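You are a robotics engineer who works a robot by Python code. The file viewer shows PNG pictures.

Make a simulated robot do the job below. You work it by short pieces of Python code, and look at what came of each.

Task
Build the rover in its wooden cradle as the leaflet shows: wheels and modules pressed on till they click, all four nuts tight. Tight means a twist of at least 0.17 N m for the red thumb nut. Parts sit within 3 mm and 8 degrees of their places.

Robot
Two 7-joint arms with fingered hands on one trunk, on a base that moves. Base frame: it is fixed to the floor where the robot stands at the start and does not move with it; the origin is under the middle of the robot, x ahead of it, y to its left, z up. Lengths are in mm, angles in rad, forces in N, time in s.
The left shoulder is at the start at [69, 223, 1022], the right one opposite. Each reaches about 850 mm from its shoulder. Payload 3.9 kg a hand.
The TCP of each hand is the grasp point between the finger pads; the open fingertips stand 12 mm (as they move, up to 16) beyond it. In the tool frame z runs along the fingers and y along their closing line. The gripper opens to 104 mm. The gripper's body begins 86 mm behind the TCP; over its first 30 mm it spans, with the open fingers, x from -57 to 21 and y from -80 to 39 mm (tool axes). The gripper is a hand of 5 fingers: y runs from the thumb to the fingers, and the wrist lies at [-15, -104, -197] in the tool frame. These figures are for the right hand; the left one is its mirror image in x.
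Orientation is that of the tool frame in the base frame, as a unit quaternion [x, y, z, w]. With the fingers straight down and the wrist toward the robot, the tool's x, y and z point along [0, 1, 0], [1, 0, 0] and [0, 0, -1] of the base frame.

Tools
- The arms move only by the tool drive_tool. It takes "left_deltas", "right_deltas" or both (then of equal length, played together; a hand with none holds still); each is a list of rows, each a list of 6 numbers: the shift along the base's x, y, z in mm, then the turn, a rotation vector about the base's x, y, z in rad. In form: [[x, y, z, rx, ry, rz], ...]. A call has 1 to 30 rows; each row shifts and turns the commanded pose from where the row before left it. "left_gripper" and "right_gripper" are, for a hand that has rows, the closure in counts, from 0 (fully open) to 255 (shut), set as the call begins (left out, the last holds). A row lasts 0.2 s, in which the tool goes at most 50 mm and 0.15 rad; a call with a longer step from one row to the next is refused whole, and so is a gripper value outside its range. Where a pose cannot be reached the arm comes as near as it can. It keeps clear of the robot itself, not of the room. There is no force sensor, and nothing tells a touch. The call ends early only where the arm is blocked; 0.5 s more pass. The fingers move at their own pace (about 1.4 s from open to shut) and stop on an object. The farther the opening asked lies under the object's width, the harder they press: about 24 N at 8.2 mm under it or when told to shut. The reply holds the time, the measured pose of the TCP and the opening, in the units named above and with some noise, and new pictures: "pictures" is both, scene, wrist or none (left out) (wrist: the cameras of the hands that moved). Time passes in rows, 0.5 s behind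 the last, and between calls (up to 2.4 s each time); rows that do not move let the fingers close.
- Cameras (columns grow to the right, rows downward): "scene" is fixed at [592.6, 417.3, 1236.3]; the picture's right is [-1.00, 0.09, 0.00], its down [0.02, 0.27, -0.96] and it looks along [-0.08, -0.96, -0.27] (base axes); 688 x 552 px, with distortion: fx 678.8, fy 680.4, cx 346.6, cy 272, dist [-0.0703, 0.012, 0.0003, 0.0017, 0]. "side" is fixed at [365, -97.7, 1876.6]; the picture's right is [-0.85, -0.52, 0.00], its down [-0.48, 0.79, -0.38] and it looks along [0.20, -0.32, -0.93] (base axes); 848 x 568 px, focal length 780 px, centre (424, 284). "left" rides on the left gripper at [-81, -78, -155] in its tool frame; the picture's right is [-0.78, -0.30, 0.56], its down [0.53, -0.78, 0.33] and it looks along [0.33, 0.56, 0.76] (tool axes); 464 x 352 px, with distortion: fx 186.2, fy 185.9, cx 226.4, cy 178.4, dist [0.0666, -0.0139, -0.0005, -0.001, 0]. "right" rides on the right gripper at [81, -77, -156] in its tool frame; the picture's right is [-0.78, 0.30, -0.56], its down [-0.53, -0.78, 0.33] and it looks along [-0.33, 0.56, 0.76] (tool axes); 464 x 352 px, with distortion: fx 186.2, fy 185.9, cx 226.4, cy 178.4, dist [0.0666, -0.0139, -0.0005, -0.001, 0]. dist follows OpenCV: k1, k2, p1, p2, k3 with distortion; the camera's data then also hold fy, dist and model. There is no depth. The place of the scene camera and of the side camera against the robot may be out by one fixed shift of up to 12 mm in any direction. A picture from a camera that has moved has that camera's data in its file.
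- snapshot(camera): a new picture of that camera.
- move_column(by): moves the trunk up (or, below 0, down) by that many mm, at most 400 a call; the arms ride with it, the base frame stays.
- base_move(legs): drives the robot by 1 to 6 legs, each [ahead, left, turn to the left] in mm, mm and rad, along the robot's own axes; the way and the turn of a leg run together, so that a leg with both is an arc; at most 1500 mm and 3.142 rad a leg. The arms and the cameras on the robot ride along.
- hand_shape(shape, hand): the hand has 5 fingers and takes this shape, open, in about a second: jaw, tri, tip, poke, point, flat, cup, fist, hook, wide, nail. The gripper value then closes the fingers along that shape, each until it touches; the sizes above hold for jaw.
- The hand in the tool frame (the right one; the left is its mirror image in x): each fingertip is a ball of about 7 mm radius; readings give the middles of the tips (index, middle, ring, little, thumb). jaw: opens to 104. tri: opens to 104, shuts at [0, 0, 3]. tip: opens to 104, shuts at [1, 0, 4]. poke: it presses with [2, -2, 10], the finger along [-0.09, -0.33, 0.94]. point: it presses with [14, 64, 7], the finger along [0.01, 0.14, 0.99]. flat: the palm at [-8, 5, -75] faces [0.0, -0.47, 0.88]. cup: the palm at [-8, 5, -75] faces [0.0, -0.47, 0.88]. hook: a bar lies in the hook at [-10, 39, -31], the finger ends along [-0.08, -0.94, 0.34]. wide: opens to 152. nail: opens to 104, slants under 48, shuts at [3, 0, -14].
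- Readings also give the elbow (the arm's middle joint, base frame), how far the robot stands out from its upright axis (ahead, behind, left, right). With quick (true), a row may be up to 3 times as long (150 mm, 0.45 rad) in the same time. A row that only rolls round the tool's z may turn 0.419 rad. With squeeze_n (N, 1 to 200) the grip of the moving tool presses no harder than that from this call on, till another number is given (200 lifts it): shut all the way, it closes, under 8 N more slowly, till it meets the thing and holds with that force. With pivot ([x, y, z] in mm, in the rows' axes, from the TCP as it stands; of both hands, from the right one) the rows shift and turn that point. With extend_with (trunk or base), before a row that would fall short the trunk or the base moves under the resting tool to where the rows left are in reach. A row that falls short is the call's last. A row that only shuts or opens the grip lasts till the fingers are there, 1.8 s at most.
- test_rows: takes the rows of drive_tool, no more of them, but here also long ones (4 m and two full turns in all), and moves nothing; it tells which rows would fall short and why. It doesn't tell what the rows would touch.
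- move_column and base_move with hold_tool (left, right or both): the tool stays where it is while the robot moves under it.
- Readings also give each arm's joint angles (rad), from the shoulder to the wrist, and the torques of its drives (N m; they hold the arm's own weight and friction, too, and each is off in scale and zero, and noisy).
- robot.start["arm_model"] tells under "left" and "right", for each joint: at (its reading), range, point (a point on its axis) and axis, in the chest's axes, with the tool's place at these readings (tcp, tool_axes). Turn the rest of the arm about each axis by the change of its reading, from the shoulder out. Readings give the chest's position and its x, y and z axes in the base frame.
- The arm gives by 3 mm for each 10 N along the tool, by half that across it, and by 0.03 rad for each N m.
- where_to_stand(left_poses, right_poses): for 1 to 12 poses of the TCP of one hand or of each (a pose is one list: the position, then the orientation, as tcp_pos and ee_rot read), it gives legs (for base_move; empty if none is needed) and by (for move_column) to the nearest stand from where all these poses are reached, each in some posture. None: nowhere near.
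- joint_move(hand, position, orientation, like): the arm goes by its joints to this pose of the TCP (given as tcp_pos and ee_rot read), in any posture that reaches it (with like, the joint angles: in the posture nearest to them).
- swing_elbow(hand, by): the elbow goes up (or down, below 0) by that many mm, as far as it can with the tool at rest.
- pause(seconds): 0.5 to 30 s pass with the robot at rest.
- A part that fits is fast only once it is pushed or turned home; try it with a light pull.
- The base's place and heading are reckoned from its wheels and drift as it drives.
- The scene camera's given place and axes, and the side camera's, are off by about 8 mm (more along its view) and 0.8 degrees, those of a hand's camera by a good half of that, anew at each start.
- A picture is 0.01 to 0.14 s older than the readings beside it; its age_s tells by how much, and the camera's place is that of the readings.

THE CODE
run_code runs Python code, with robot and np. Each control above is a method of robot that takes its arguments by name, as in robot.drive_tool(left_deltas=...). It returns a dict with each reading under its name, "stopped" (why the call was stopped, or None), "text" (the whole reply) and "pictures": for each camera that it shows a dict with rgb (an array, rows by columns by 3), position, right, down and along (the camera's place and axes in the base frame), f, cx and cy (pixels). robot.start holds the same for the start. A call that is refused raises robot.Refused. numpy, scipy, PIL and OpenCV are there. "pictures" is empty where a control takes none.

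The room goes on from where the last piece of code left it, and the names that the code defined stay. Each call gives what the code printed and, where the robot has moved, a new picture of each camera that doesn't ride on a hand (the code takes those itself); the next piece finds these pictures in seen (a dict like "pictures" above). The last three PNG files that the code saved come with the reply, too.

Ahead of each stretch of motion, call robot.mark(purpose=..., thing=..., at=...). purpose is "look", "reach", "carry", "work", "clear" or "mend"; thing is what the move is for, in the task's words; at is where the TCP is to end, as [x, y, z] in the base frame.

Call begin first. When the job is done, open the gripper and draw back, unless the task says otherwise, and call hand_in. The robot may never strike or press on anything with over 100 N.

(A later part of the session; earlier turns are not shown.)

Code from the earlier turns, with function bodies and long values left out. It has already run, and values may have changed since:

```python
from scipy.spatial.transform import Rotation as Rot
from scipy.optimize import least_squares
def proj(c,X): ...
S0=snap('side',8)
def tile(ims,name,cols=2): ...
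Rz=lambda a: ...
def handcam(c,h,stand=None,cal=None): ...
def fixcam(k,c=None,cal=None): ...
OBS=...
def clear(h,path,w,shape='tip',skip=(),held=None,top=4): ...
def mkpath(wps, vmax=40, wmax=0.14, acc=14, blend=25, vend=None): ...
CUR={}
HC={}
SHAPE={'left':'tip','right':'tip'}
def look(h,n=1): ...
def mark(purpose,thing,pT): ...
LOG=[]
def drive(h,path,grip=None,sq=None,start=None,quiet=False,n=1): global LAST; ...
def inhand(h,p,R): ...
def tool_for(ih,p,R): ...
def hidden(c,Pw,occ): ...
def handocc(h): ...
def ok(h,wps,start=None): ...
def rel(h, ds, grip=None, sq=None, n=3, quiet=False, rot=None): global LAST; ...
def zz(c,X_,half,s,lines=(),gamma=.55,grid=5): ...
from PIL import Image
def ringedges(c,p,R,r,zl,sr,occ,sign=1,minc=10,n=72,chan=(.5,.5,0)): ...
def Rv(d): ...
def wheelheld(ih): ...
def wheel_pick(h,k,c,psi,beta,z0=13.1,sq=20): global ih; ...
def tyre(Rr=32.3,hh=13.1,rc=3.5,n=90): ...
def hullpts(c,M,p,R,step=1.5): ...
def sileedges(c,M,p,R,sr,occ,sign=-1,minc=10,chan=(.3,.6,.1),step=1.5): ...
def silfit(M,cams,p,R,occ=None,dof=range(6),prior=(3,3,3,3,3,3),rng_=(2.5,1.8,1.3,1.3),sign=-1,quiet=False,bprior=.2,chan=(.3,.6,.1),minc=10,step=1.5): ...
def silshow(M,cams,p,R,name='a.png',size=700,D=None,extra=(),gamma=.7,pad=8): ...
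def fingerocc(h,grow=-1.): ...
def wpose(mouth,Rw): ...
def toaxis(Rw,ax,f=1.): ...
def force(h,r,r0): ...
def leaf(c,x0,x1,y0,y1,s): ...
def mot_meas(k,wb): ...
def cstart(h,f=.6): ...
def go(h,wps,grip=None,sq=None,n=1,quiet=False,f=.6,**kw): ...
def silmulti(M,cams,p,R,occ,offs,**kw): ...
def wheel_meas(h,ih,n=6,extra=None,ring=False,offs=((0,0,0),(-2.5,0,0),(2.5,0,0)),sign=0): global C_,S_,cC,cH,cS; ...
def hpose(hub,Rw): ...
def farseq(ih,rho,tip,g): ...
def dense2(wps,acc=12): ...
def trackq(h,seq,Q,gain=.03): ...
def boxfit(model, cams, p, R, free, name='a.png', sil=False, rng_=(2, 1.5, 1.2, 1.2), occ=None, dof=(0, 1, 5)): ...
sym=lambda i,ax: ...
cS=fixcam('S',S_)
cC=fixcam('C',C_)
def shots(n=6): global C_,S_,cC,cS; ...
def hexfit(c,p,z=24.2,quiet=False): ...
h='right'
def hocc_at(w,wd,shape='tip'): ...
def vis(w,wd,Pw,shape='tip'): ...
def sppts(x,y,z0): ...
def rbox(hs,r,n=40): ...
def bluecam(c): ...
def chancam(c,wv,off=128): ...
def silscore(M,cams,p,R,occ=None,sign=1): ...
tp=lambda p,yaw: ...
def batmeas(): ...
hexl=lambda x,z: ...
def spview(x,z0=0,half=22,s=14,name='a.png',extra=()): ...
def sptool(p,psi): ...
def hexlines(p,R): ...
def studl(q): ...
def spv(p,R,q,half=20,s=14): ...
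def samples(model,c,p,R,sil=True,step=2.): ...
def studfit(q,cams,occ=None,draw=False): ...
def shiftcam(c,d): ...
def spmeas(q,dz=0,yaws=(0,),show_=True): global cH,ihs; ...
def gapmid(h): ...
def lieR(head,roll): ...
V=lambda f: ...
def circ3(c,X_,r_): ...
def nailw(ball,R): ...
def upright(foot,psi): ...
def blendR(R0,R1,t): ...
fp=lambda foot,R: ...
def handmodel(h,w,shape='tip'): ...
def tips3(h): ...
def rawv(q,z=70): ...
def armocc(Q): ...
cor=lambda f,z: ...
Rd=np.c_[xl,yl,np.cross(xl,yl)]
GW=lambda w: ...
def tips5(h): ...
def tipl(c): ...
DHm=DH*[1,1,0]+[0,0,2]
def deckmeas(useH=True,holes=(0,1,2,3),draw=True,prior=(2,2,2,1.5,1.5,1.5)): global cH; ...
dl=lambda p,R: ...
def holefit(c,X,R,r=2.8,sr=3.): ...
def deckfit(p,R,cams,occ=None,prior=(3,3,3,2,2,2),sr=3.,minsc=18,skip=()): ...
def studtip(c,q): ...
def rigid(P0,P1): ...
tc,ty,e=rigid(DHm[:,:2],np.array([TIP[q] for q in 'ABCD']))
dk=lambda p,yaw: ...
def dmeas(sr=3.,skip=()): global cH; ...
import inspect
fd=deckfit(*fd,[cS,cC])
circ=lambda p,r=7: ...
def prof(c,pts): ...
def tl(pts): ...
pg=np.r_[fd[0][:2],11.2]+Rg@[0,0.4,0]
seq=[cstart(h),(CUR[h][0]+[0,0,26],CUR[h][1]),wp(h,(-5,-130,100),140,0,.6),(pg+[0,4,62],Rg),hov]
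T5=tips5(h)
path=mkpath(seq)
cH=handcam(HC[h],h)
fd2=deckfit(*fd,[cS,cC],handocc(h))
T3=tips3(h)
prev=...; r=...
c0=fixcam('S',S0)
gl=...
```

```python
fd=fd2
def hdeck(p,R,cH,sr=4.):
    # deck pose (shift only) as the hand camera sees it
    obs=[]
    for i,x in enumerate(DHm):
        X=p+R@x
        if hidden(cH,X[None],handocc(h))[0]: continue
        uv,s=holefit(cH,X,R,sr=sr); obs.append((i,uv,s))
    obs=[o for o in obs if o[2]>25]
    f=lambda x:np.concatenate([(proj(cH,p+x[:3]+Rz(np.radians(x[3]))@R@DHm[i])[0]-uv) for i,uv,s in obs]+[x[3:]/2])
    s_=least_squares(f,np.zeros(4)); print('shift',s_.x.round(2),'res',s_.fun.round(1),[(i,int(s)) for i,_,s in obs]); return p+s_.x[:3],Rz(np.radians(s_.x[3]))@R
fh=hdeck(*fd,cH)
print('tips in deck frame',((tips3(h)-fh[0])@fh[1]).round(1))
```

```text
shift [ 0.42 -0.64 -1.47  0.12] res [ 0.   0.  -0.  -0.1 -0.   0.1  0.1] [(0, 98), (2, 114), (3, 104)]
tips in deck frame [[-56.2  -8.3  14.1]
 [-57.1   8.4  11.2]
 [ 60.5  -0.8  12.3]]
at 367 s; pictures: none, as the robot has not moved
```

```python
ey=CUR[h][1][:,1]*[1,1,0]; ex=fd[1][:,1]*[1,1,0]
d1=2.7*ey-3.7*ex
mark('mend','deck',CUR[h][0]+d1+[0,-25.5,-12])
r=robot.hand_shape(shape='wide',hand=h); SHAPE[h]='wide'; LAST=r; print(r['stopped'],r['right_width'])
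rel(h,[d1*.6+[0,0,-2],d1*.4+[0,0,-5],(0,0,-3.6),(0,0,-2)],grip=GW(109),sq=5,n=6)
print(force(h,LAST,LOG[-2][3]))
shots(10); cH=handcam(HC[h],h); fh=hdeck(*fh,cH); fd2=deckfit(*fd,[cS,cC],handocc(h))
print('tips in deck frame',((tips5(h)-fh[0])@fh[1]).round(1))
T3=tips3(h)
tile([zz(cS,T3[:2].mean(0),26,15,lines=tipl(cS)+dl(*fd),gamma=.6,grid=0),zz(cC,T3[:2].mean(0),26,15,lines=tipl(cC)+dl(*fd),gamma=.6,grid=0),zz(cH,T3[:2].mean(0),39,10,lines=tipl(cH)+dl(*fh),gamma=.6,grid=0),zz(cH,T3[2],39,10,lines=tipl(cH)+dl(*fh),gamma=.6,grid=0)],'a.png')
```

```text
None 150.0
right t 369.7 at [ -10.2 -275.8   13.8] err [ 1.28 -1.28  0.15] [-0.14 -0.14  0.01] w 111.0 idx [ 5.4 61.5  2.7] th [ -0.5 -65.8  -1.4] q [ 1.86  1.11 -2.    1.64  2.33 -1.18 -1.49]
(array([-0.2, -0.3,  0.5]), array([-0.16,  0.32,  0.14,  0.12,  0.02,  0.03, -0.01]))
shift [ 0.69  1.03  0.26 -0.06] res [ 0.   0.   0.  -0.1 -0.1  0.1 -0. ] [(0, 99), (2, 122), (3, 109)]
deck [  -7.18 -276.75   12.26] d [ 0.   -0.01 -0.    0.02 -0.01  0.  ] [(0, 0, [-0.1, -0.0], 154), (0, 1, [-0.0, -0.1], 185), (0, 2, [-0.2, -0.0], 179), (0, 3, [-0.0, -0.2], 207), (1, 0, [0.1, -0.0], 133), (1, 1, [0.5, 0.1], 56), (1, 2, [0.3, -0.0], 37), (1, 3, [0.1, 0.0], 69)]
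tips in deck frame [[-62.8  -9.2   2.1]
 [-61.9   7.2   0.5]
 [-63.2  23.8   3.6]
 [-58.3  40.3  19.4]
 [ 64.5  -3.2   3. ]]
at 370 s; pictures: scene, side, a.png
```

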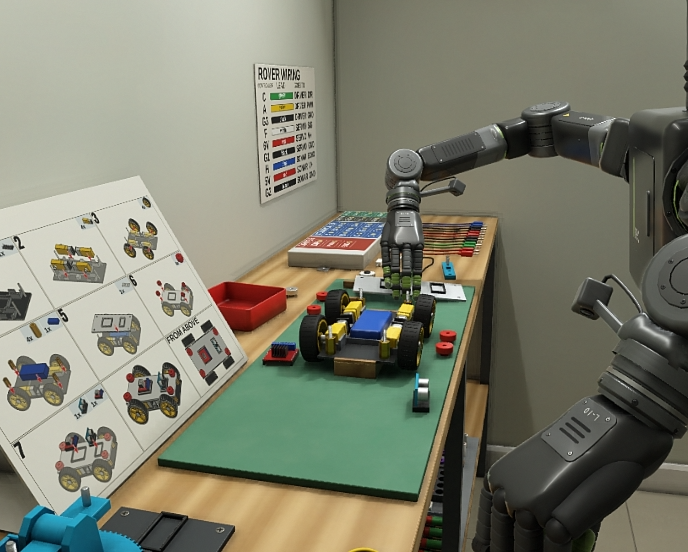

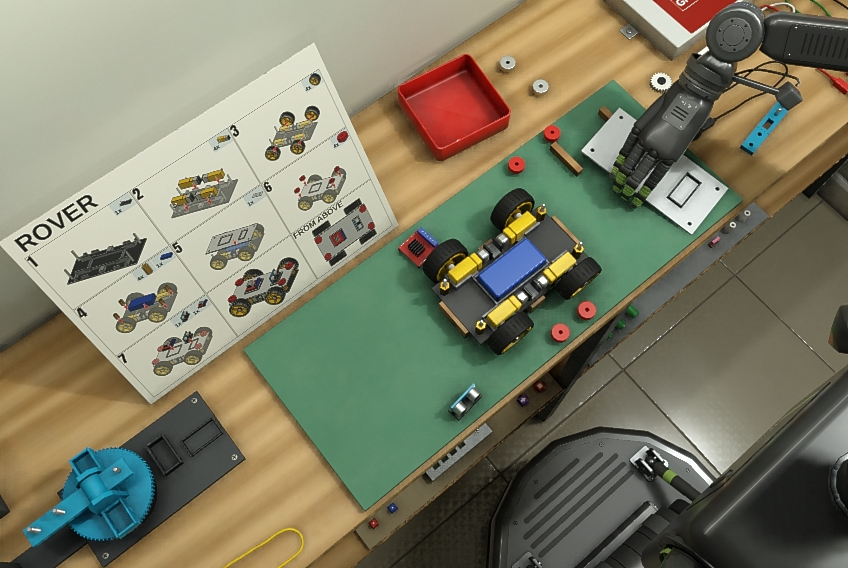

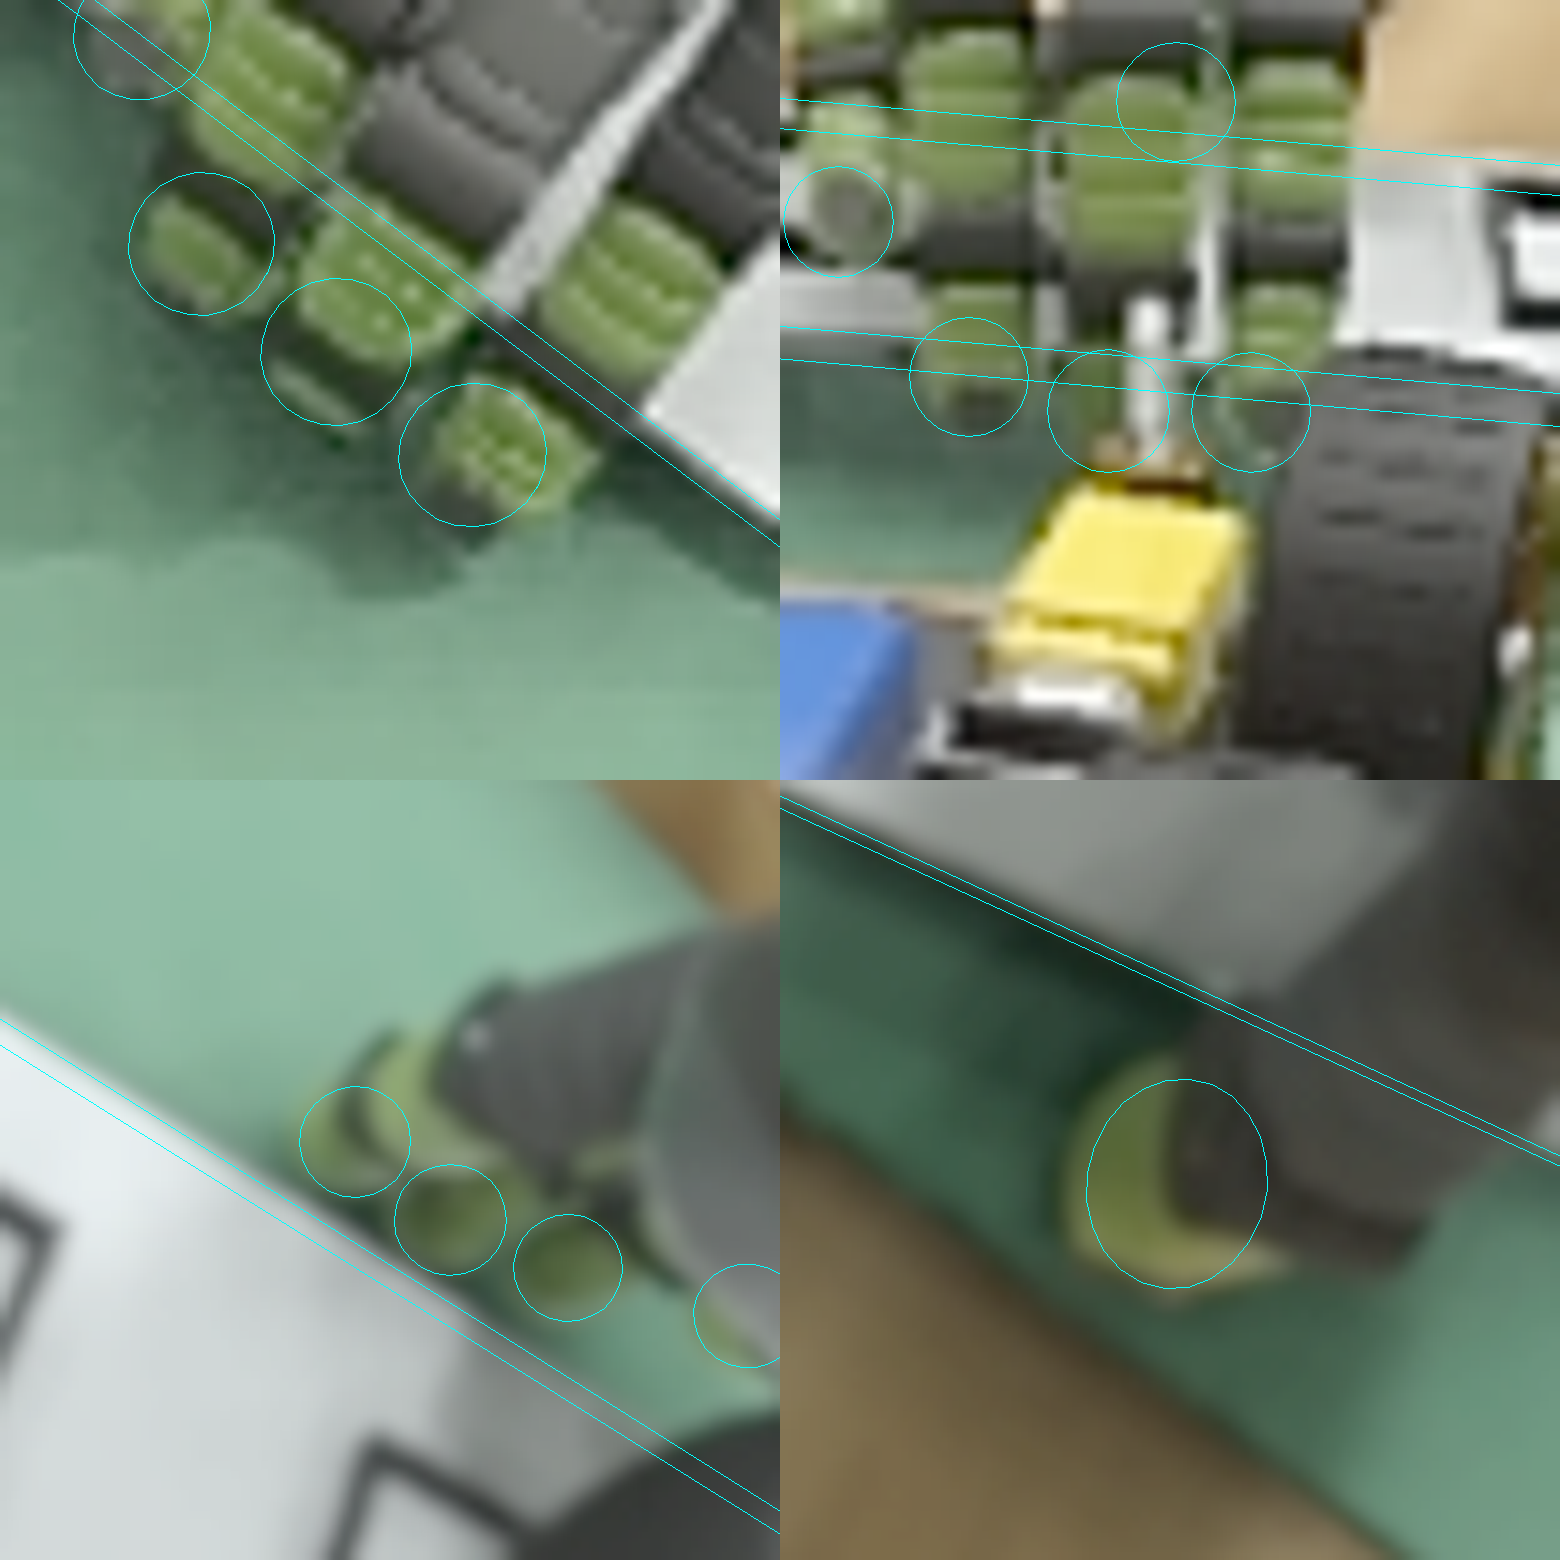

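```python
rel(h,[(0,0,-1.2),(0,0,0)],grip=GW(88),sq=5,n=2)
print(LAST['right_fingertips'])
if LAST['right_width']<101:
    shots(4); fa=deckfit(*fd,[cS,cC],handocc(h)); ihd=inhand(h,*fa); P0=CUR[h]
    rel(h,[(0,-.5,4.5),(0,-11,1),(0,-11.5,-1),(0,-2.8,-3.7)],n=4)
    shots(6); p_,R_=CUR[h][0]+CUR[h][1]@ihd[0],CUR[h][1]@ihd[1]; print('pred',p_.round(2))
    fb=deckfit(p_,R_,[cS,cC],handocc(h)); print('tilt',np.degrees(np.arcsin(fa[1][2,:2])),np.degrees(np.arcsin(fb[1][2,:2])),LAST['right_fingertips'])
    tile([zz(cS,fb[0],100,4,lines=dl(*fb),gamma=1,grid=0),zz(cC,fb[0],66,6,lines=dl(*fb),gamma=1,grid=0),Image.fromarray(HC[h]['rgb']).resize((800,607))],'a.png')
```

```text
right t 370.6 at [ -10.6 -276.3   13.6] err [ 0.87 -1.72  1.21] [-0.25 -0.17  0.01] w 95.9 idx [ 5.6 53.8  3.7] th [ -0.5 -55.4   2.2] q [ 1.86  1.12 -2.    1.64  2.33 -1.18 -1.49]
[[5.6, 53.8, 3.7], [-11.5, 53.9, 4.7], [-26.9, 54.9, 0.0], [-42.5, 50.0, -15.7], [-0.5, -55.4, 2.2]]
deck [  -7.37 -276.55   12.24] d [-0.18  0.19 -0.02  0.08 -0.01 -0.13] [(0, 0, [-0.1, -0.0], 150), (0, 1, [-0.0, -0.1], 186), (0, 2, [-0.2, 0.0], 184), (0, 3, [-0.0, -0.1], 210), (1, 0, [0.1, -0.0], 130), (1, 1, [0.6, 0.1], 58), (1, 2, [-0.0, -0.1], 38), (1, 3, [0.0, 0.0], 70)]
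right t 371.8 at [ -11.5 -302.6   14. ] err [-0.02 -2.21  0.77] [-0.05 -0.12  0.06] w 95.5 idx [ 6.  55.7  3.7] th [ -0.5 -55.4   2.2] q [ 1.84  1.15 -1.98  1.59  2.33 -1.23 -1.54]
pred [  -8.27 -302.82   12.61]
deck [  -7.98 -301.73   12.99] d [ 0.29  1.09  0.38 -0.24  0.23 -0.4 ] [(0, 0, [-0.1, -0.2], 160), (0, 1, [-0.0, -0.1], 184), (0, 2, [0.1, -0.1], 161), (0, 3, [-0.1, 0.1], 222), (1, 0, [-3.0, 1.7], 79), (1, 1, [0.1, -0.1], 56), (1, 2, [0.5, -0.0], 49), (1, 3, [0.3, 0.1], 84)]
tilt [0.02 4.94] [0.   4.66] [[6.0, 55.7, 3.7], [-11.5, 55.3, 3.5], [-26.9, 55.4, 0.0], [-43.7, 48.8, -15.8], [-0.5, -55.4, 2.2]]
at 372 s; pictures: scene, side, a.png
```

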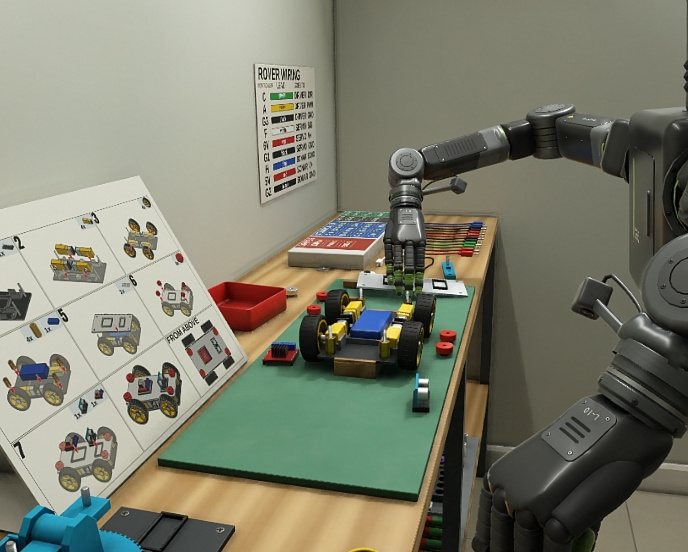

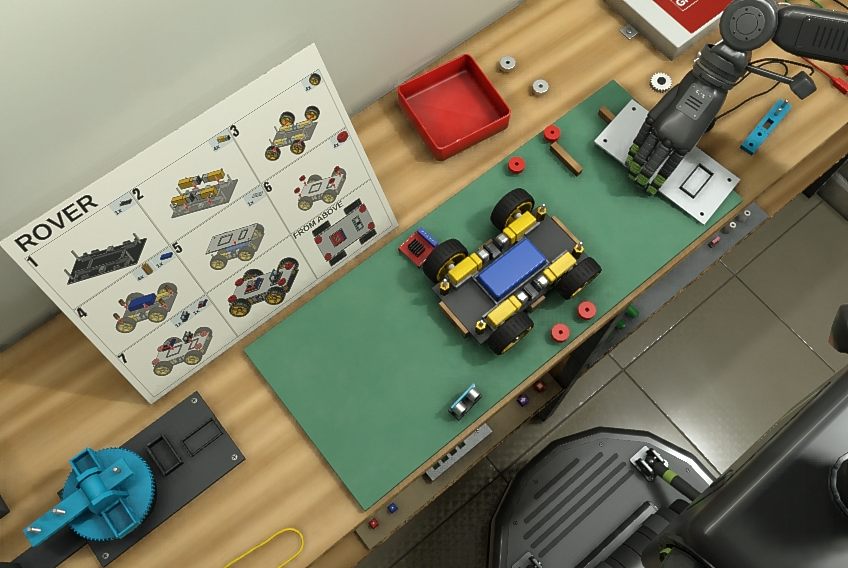

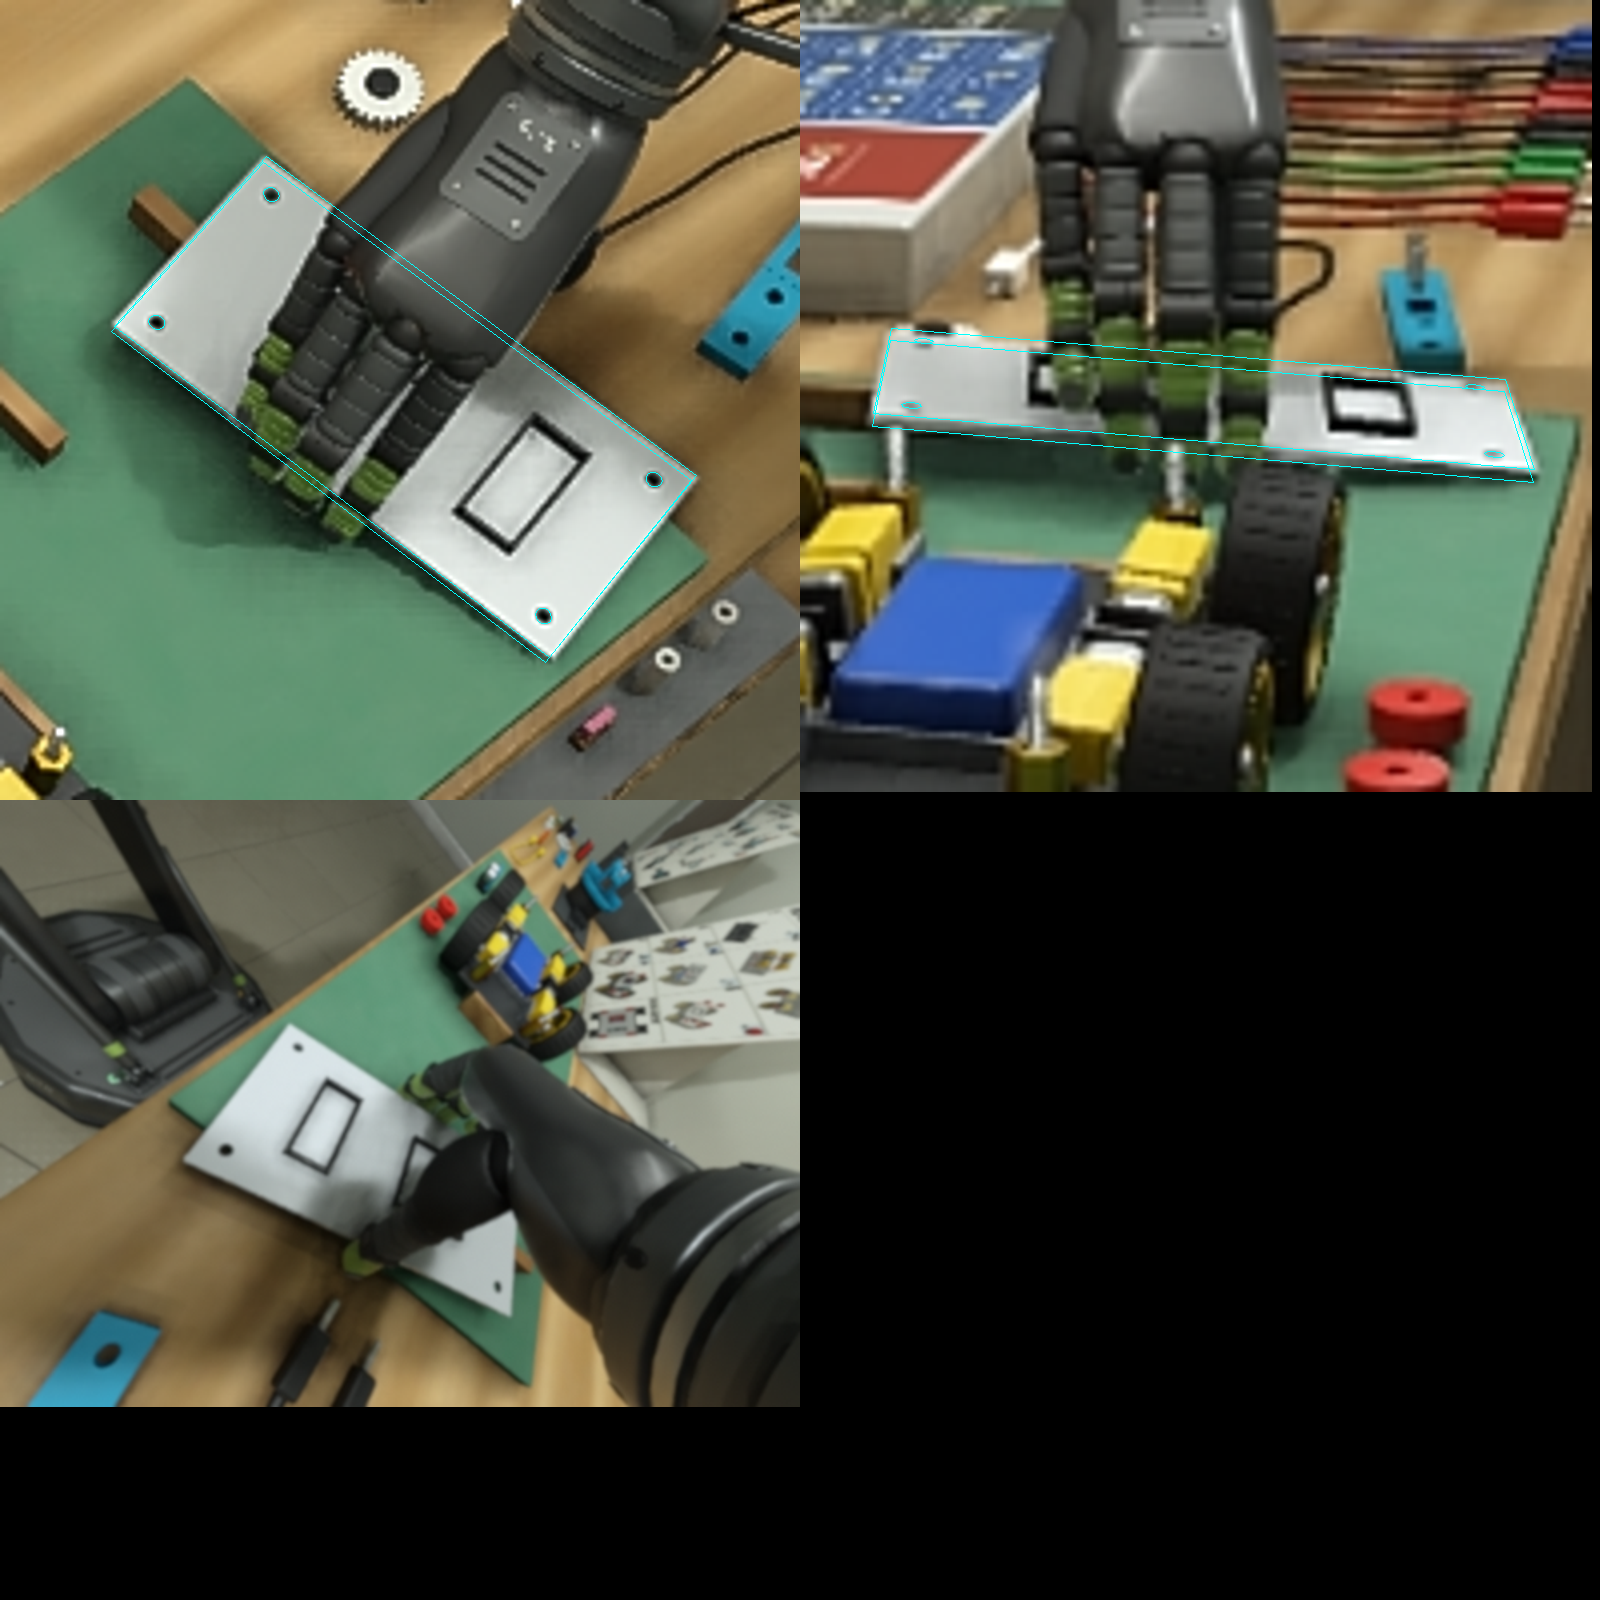

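```python
shots(12); look(h,6); fb2=deckfit(*fb,[cS,cC],handocc(h),skip=((1,0),)); print(np.degrees(np.arcsin(fb2[1][2,:2])), CUR[h][0])
r=robot.snapshot(camera='side'); print(r.get('time_s'), r['text'][:200])
cH=handcam(HC[h],h); fh=hdeck(*fb2,cH); print('tips in deck frame',((tips5(h)-fh[0])@fh[1]).round(1))
T3=tips3(h)
tile([zz(cS,T3[:2].mean(0),26,15,lines=tipl(cS)+dl(*fb2),gamma=.6,grid=0),zz(cC,T3[:2].mean(0),26,15,lines=tipl(cC)+dl(*fb2),gamma=.6,grid=0),zz(cH,T3[:2].mean(0),39,10,lines=tipl(cH)+dl(*fh),gamma=.6,grid=0),zz(cH,T3[2],39,10,lines=tipl(cH)+dl(*fh),gamma=.6,grid=0)],'a.png')
```

```text
deck [  -7.87 -301.85   12.7 ] d [ 0.11 -0.12 -0.29  0.24  0.2  -0.02] [(0, 0, [-0.1, -0.1], 160), (0, 1, [-0.1, -0.1], 184), (0, 2, [0.0, -0.0], 161), (0, 3, [-0.1, -0.1], 221), (1, 1, [0.1, 0.0], 56), (1, 2, [0.5, 0.1], 49), (1, 3, [0.3, -0.0], 84)]
[-0.27  4.5 ] [ -11.49 -302.57   13.98]
None taken
shift [ 0.48 -0.28 -1.44  0.24] res [ 0.   0.  -0.  -0.   0.   0.   0.1] [(0, 91), (2, 122), (3, 108)]
tips in deck frame [[-56.1 -10.5   0.8]
 [-55.8   7.   -0.4]
 [-55.9  22.6   1.9]
 [-49.2  40.6  16.3]
 [ 55.   -3.2  -0.2]]
at 372 s; pictures: a.png
```

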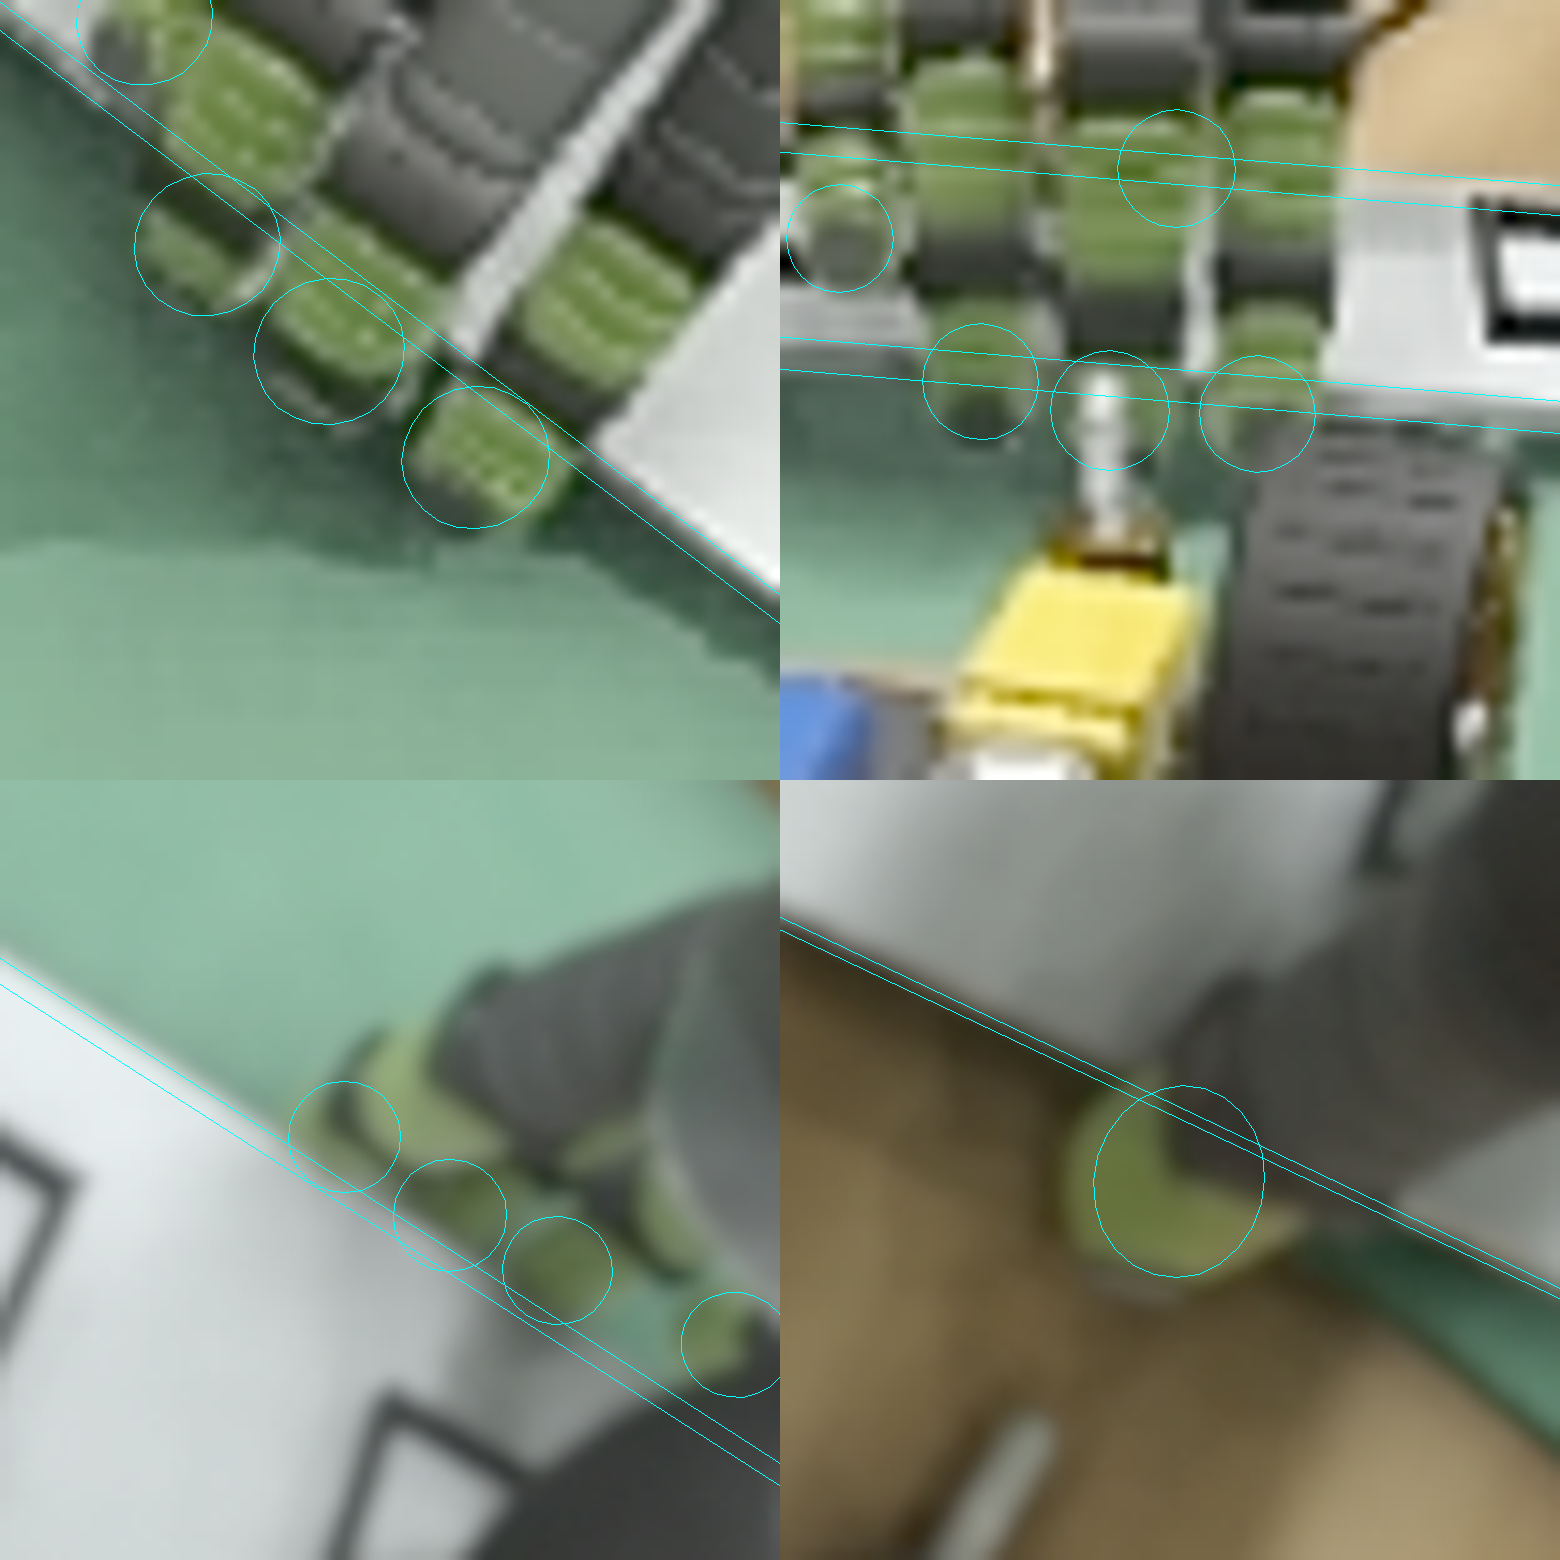

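```python
e_=fb2[1][:,1]*[1,1,0]; e_/=np.linalg.norm(e_)
mark('mend','deck',CUR[h][0]+[0,0,-4.6])
Rfree=LAST
rel(h,[(*(-.6*e_[:2]),-1.0,*(e_*.8)),(*(-.6*e_[:2]),-3.8,*(e_*2.6))],grip=GW(105),sq=5,n=6)
print(force(h,LAST,Rfree),LAST['right_fingertips'])
shots(12); fd=deckfit(*fb2,[cS,cC],handocc(h),skip=((1,0),)); print(np.degrees(np.arcsin(fd[1][2,:2])))
cH=handcam(HC[h],h); fh=hdeck(*fd,cH); print('tips in deck frame',((tips5(h)-fh[0])@fh[1]).round(1))
T3=tips3(h)
tile([zz(cS,T3[:2].mean(0),26,15,lines=tipl(cS)+dl(*fd),gamma=.6,grid=0),zz(cC,T3[:2].mean(0),26,15,lines=tipl(cC)+dl(*fd),gamma=.6,grid=0),zz(cH,T3[:2].mean(0),39,10,lines=tipl(cH)+dl(*fh),gamma=.6,grid=0),zz(cH,T3[2],39,10,lines=tipl(cH)+dl(*fh),gamma=.6,grid=0)],'a.png')
```

```text
right t 372.7 at [ -12.8 -303.2    9.5] err [-0.12 -2.61  1.09] [-0.37  0.06 -0.01] w 96.9 idx [ 6.  56.4  2.9] th [  0.  -58.9   1.5] q [ 1.84  1.15 -2.01  1.56  2.41 -1.24 -1.61]
(array([ 0.1, -0.6, -0.5]), array([ 0.06,  0.1 , -0.1 ,  0.07,  0.01,  0.03,  0.05])) [[6.0, 56.4, 2.9], [-11.6, 58.4, 4.3], [-27.8, 59.1, 0.6], [-43.6, 53.4, -17.2], [0.0, -58.9, 1.5]]
deck [  -8.08 -302.45   11.96] d [-0.21 -0.6  -0.74 -0.8  -0.23 -0.05] [(0, 0, [-0.0, -0.0], 158), (0, 1, [-0.1, 0.0], 201), (0, 2, [0.1, -0.1], 177), (0, 3, [-0.0, 0.0], 220), (1, 1, [0.0, -0.0], 97), (1, 2, [0.3, 0.1], 62), (1, 3, [-0.1, -0.1], 92)]
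[0.56 4.59]
shift [ 0.12  0.45 -0.61  0.18] res [ 0.   0.   0.  -0.1 -0.1  0.1  0.1] [(0, 93), (2, 132), (3, 100)]
tips in deck frame [[-56.1 -11.3   1. ]
 [-58.4   6.1  -1.6]
 [-58.9  22.6   0.8]
 [-51.8  39.8  16.7]
 [ 58.8  -5.2  -8. ]]
at 377 s; pictures: scene, side, a.png
```

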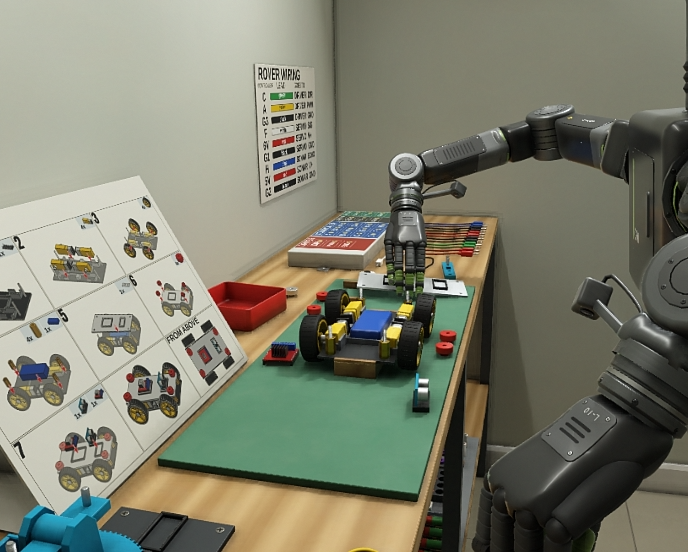

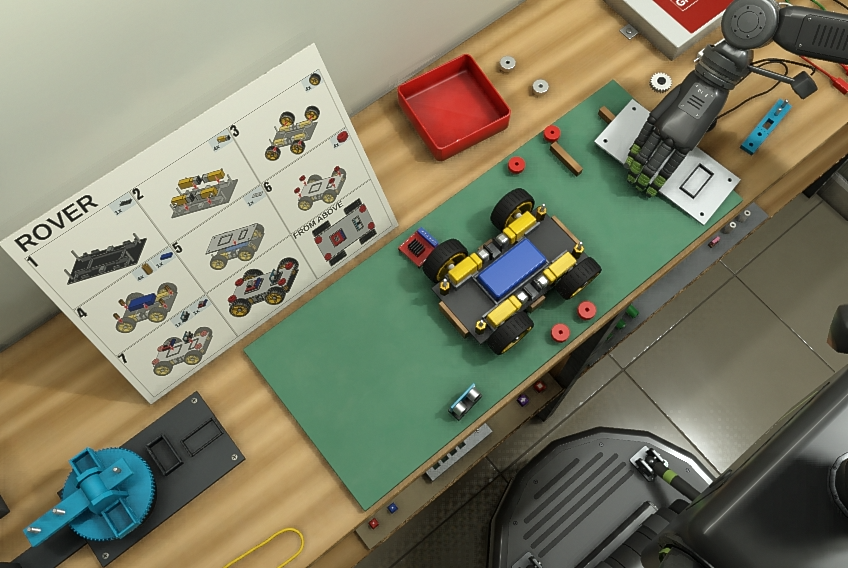

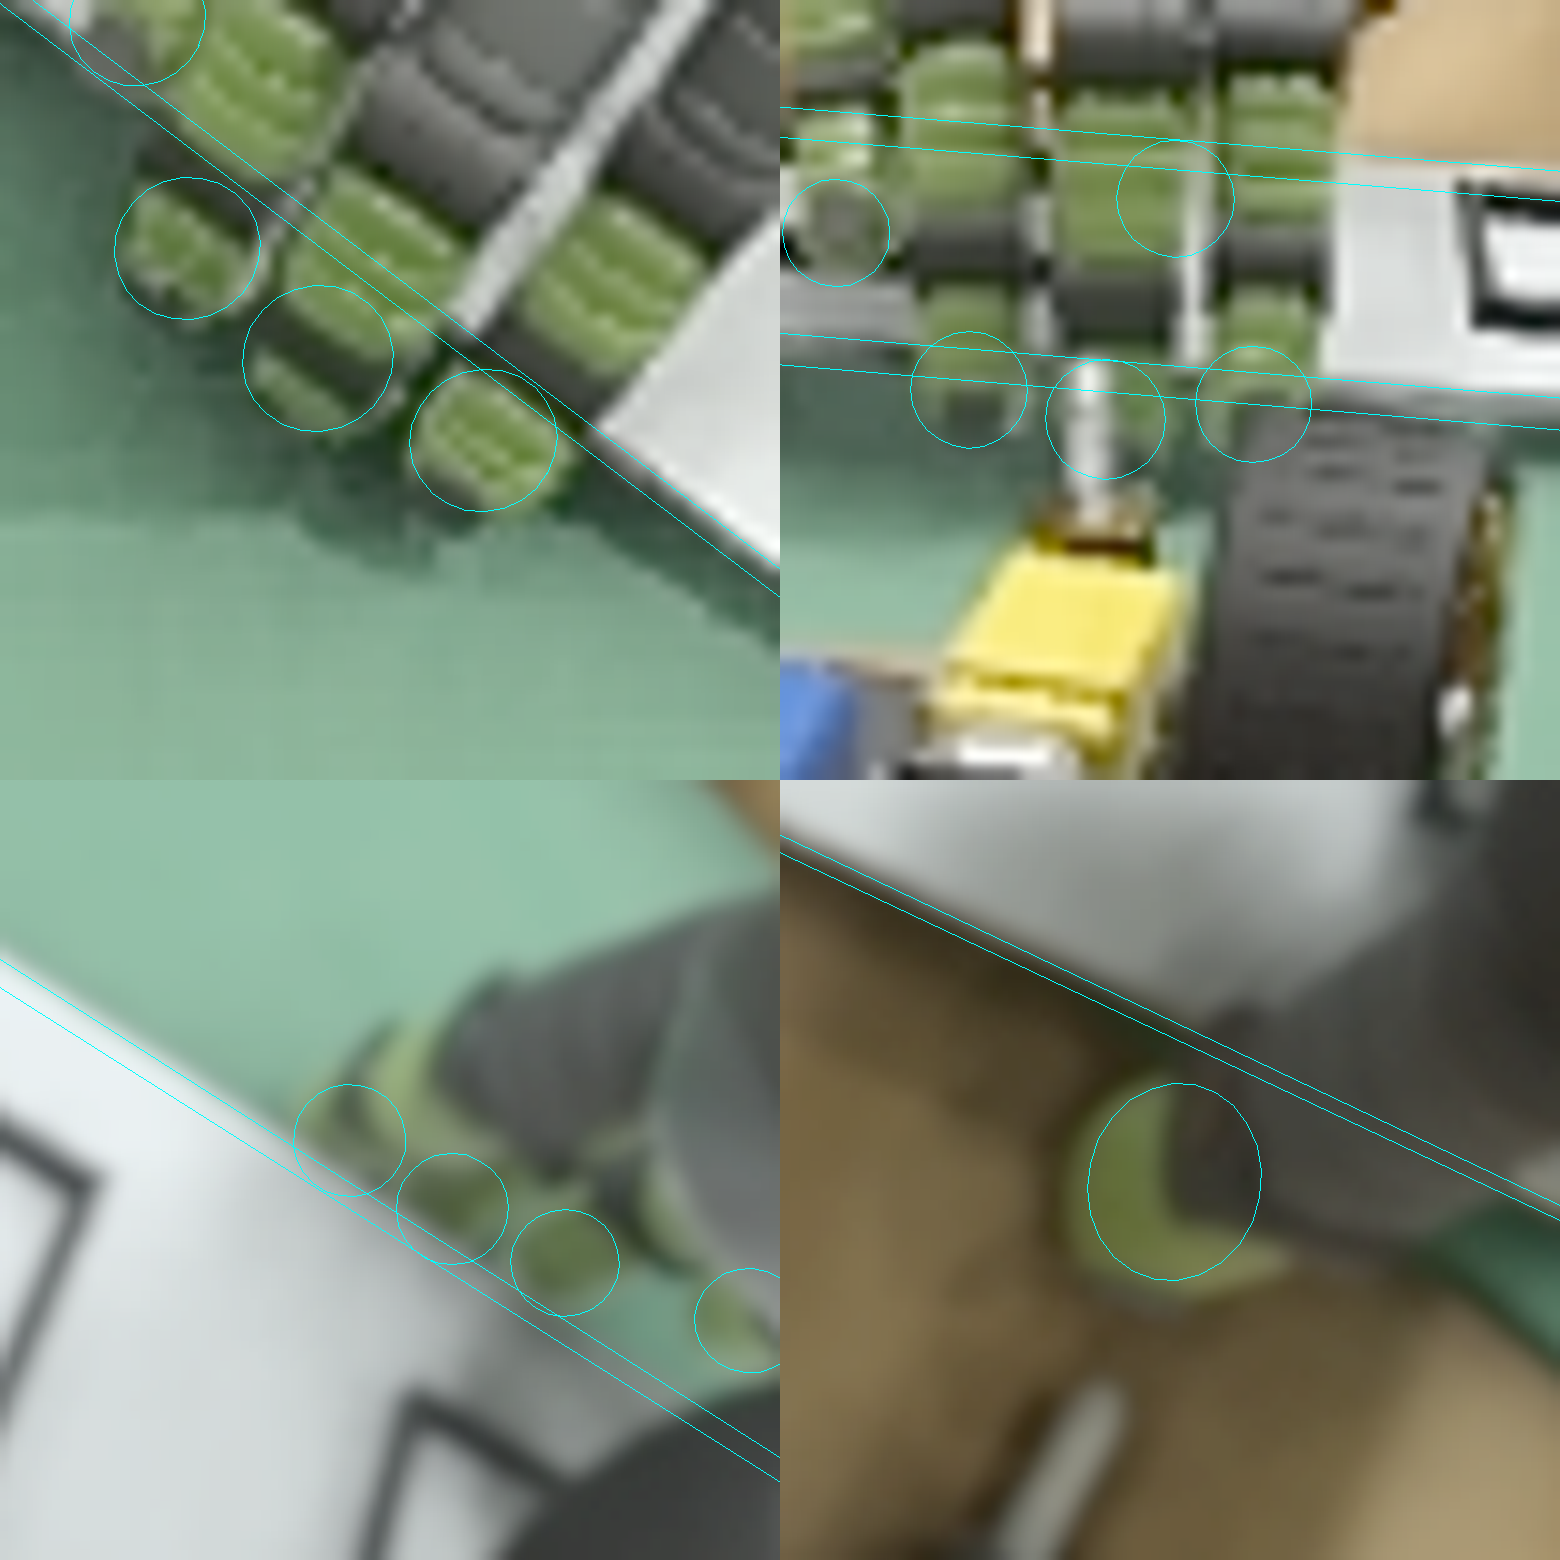

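```python
shots(12); look(h,6); fd=deckfit(*fd,[cS,cC],handocc(h),skip=((1,0),)); print(np.degrees(np.arcsin(fd[1][2,:2])),CUR[h][0])
cH=handcam(HC[h],h); fh=hdeck(*fd,cH); print('tips in deck frame',((tips5(h)-fh[0])@fh[1]).round(1))
ihd=inhand(h,*fh); print(ihd[0].round(1))
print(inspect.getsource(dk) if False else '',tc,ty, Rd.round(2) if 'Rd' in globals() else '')
print(np.degrees(Rot.from_matrix(fd[1]).as_rotvec()))
dk=lambda p,yaw:tool_for(ihd,p,Rz(np.radians(yaw)))
g_=np.array([[x,y,0.5,1.5] for x in np.linspace(-47.5,47.5,9) for y in np.linspace(-98.5,98.5,17)])
held=np.c_[ihd[0]+g_[:,:3]@ihd[1].T,g_[:,3]]
seq=[cstart(h),(CUR[h][0]+[0,2,30],CUR[h][1]),dk((-8,-268,84),-75),dk((-6,-150,102),-42),dk((-1,-25,98),-4),dk((*tc,95),ty),dk((*tc,71),ty)]
path=mkpath(seq); print(len(path),ok(h,path))
print(clear(h,path[2:],97,'jaw',skip=('deck','deckf'),held=held,top=8))
for z in (60,56,53,51): print(z,clear(h,[dk((*tc,z),ty)],97,'jaw',skip=('deck','deckf'),top=4))
w_=dk((*tc,51),ty); print((w_[0]+np.array(LAST['right_fingertips'])@w_[1].T).round(1))
```

```text
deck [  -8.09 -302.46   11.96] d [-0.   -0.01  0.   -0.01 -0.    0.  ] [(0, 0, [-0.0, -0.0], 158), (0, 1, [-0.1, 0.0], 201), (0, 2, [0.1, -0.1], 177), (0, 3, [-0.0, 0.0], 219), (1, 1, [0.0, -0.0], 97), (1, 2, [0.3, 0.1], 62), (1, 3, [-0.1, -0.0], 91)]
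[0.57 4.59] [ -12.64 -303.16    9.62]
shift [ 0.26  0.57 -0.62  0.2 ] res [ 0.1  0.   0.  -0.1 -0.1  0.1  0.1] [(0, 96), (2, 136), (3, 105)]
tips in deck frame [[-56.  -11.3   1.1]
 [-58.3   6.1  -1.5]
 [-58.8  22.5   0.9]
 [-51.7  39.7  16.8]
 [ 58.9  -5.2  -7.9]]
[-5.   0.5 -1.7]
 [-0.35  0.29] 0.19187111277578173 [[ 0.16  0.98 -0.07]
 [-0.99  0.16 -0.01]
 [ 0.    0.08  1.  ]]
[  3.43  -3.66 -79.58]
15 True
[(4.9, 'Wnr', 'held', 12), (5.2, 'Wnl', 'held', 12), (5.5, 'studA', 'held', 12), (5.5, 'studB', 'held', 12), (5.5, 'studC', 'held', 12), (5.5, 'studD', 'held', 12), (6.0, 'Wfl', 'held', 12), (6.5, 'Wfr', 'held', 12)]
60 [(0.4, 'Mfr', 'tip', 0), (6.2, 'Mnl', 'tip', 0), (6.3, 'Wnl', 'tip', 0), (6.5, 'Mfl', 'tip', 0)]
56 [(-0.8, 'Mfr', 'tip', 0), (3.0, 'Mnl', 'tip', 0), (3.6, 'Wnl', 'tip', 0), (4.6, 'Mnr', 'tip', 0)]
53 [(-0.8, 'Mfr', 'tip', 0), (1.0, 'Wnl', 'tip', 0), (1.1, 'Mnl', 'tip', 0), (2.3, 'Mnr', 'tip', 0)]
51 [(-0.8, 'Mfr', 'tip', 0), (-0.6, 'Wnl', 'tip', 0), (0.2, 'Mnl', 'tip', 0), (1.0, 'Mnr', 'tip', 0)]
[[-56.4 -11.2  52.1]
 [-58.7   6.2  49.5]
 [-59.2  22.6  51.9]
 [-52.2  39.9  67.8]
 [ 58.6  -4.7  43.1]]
at 385 s; pictures: scene, side
```

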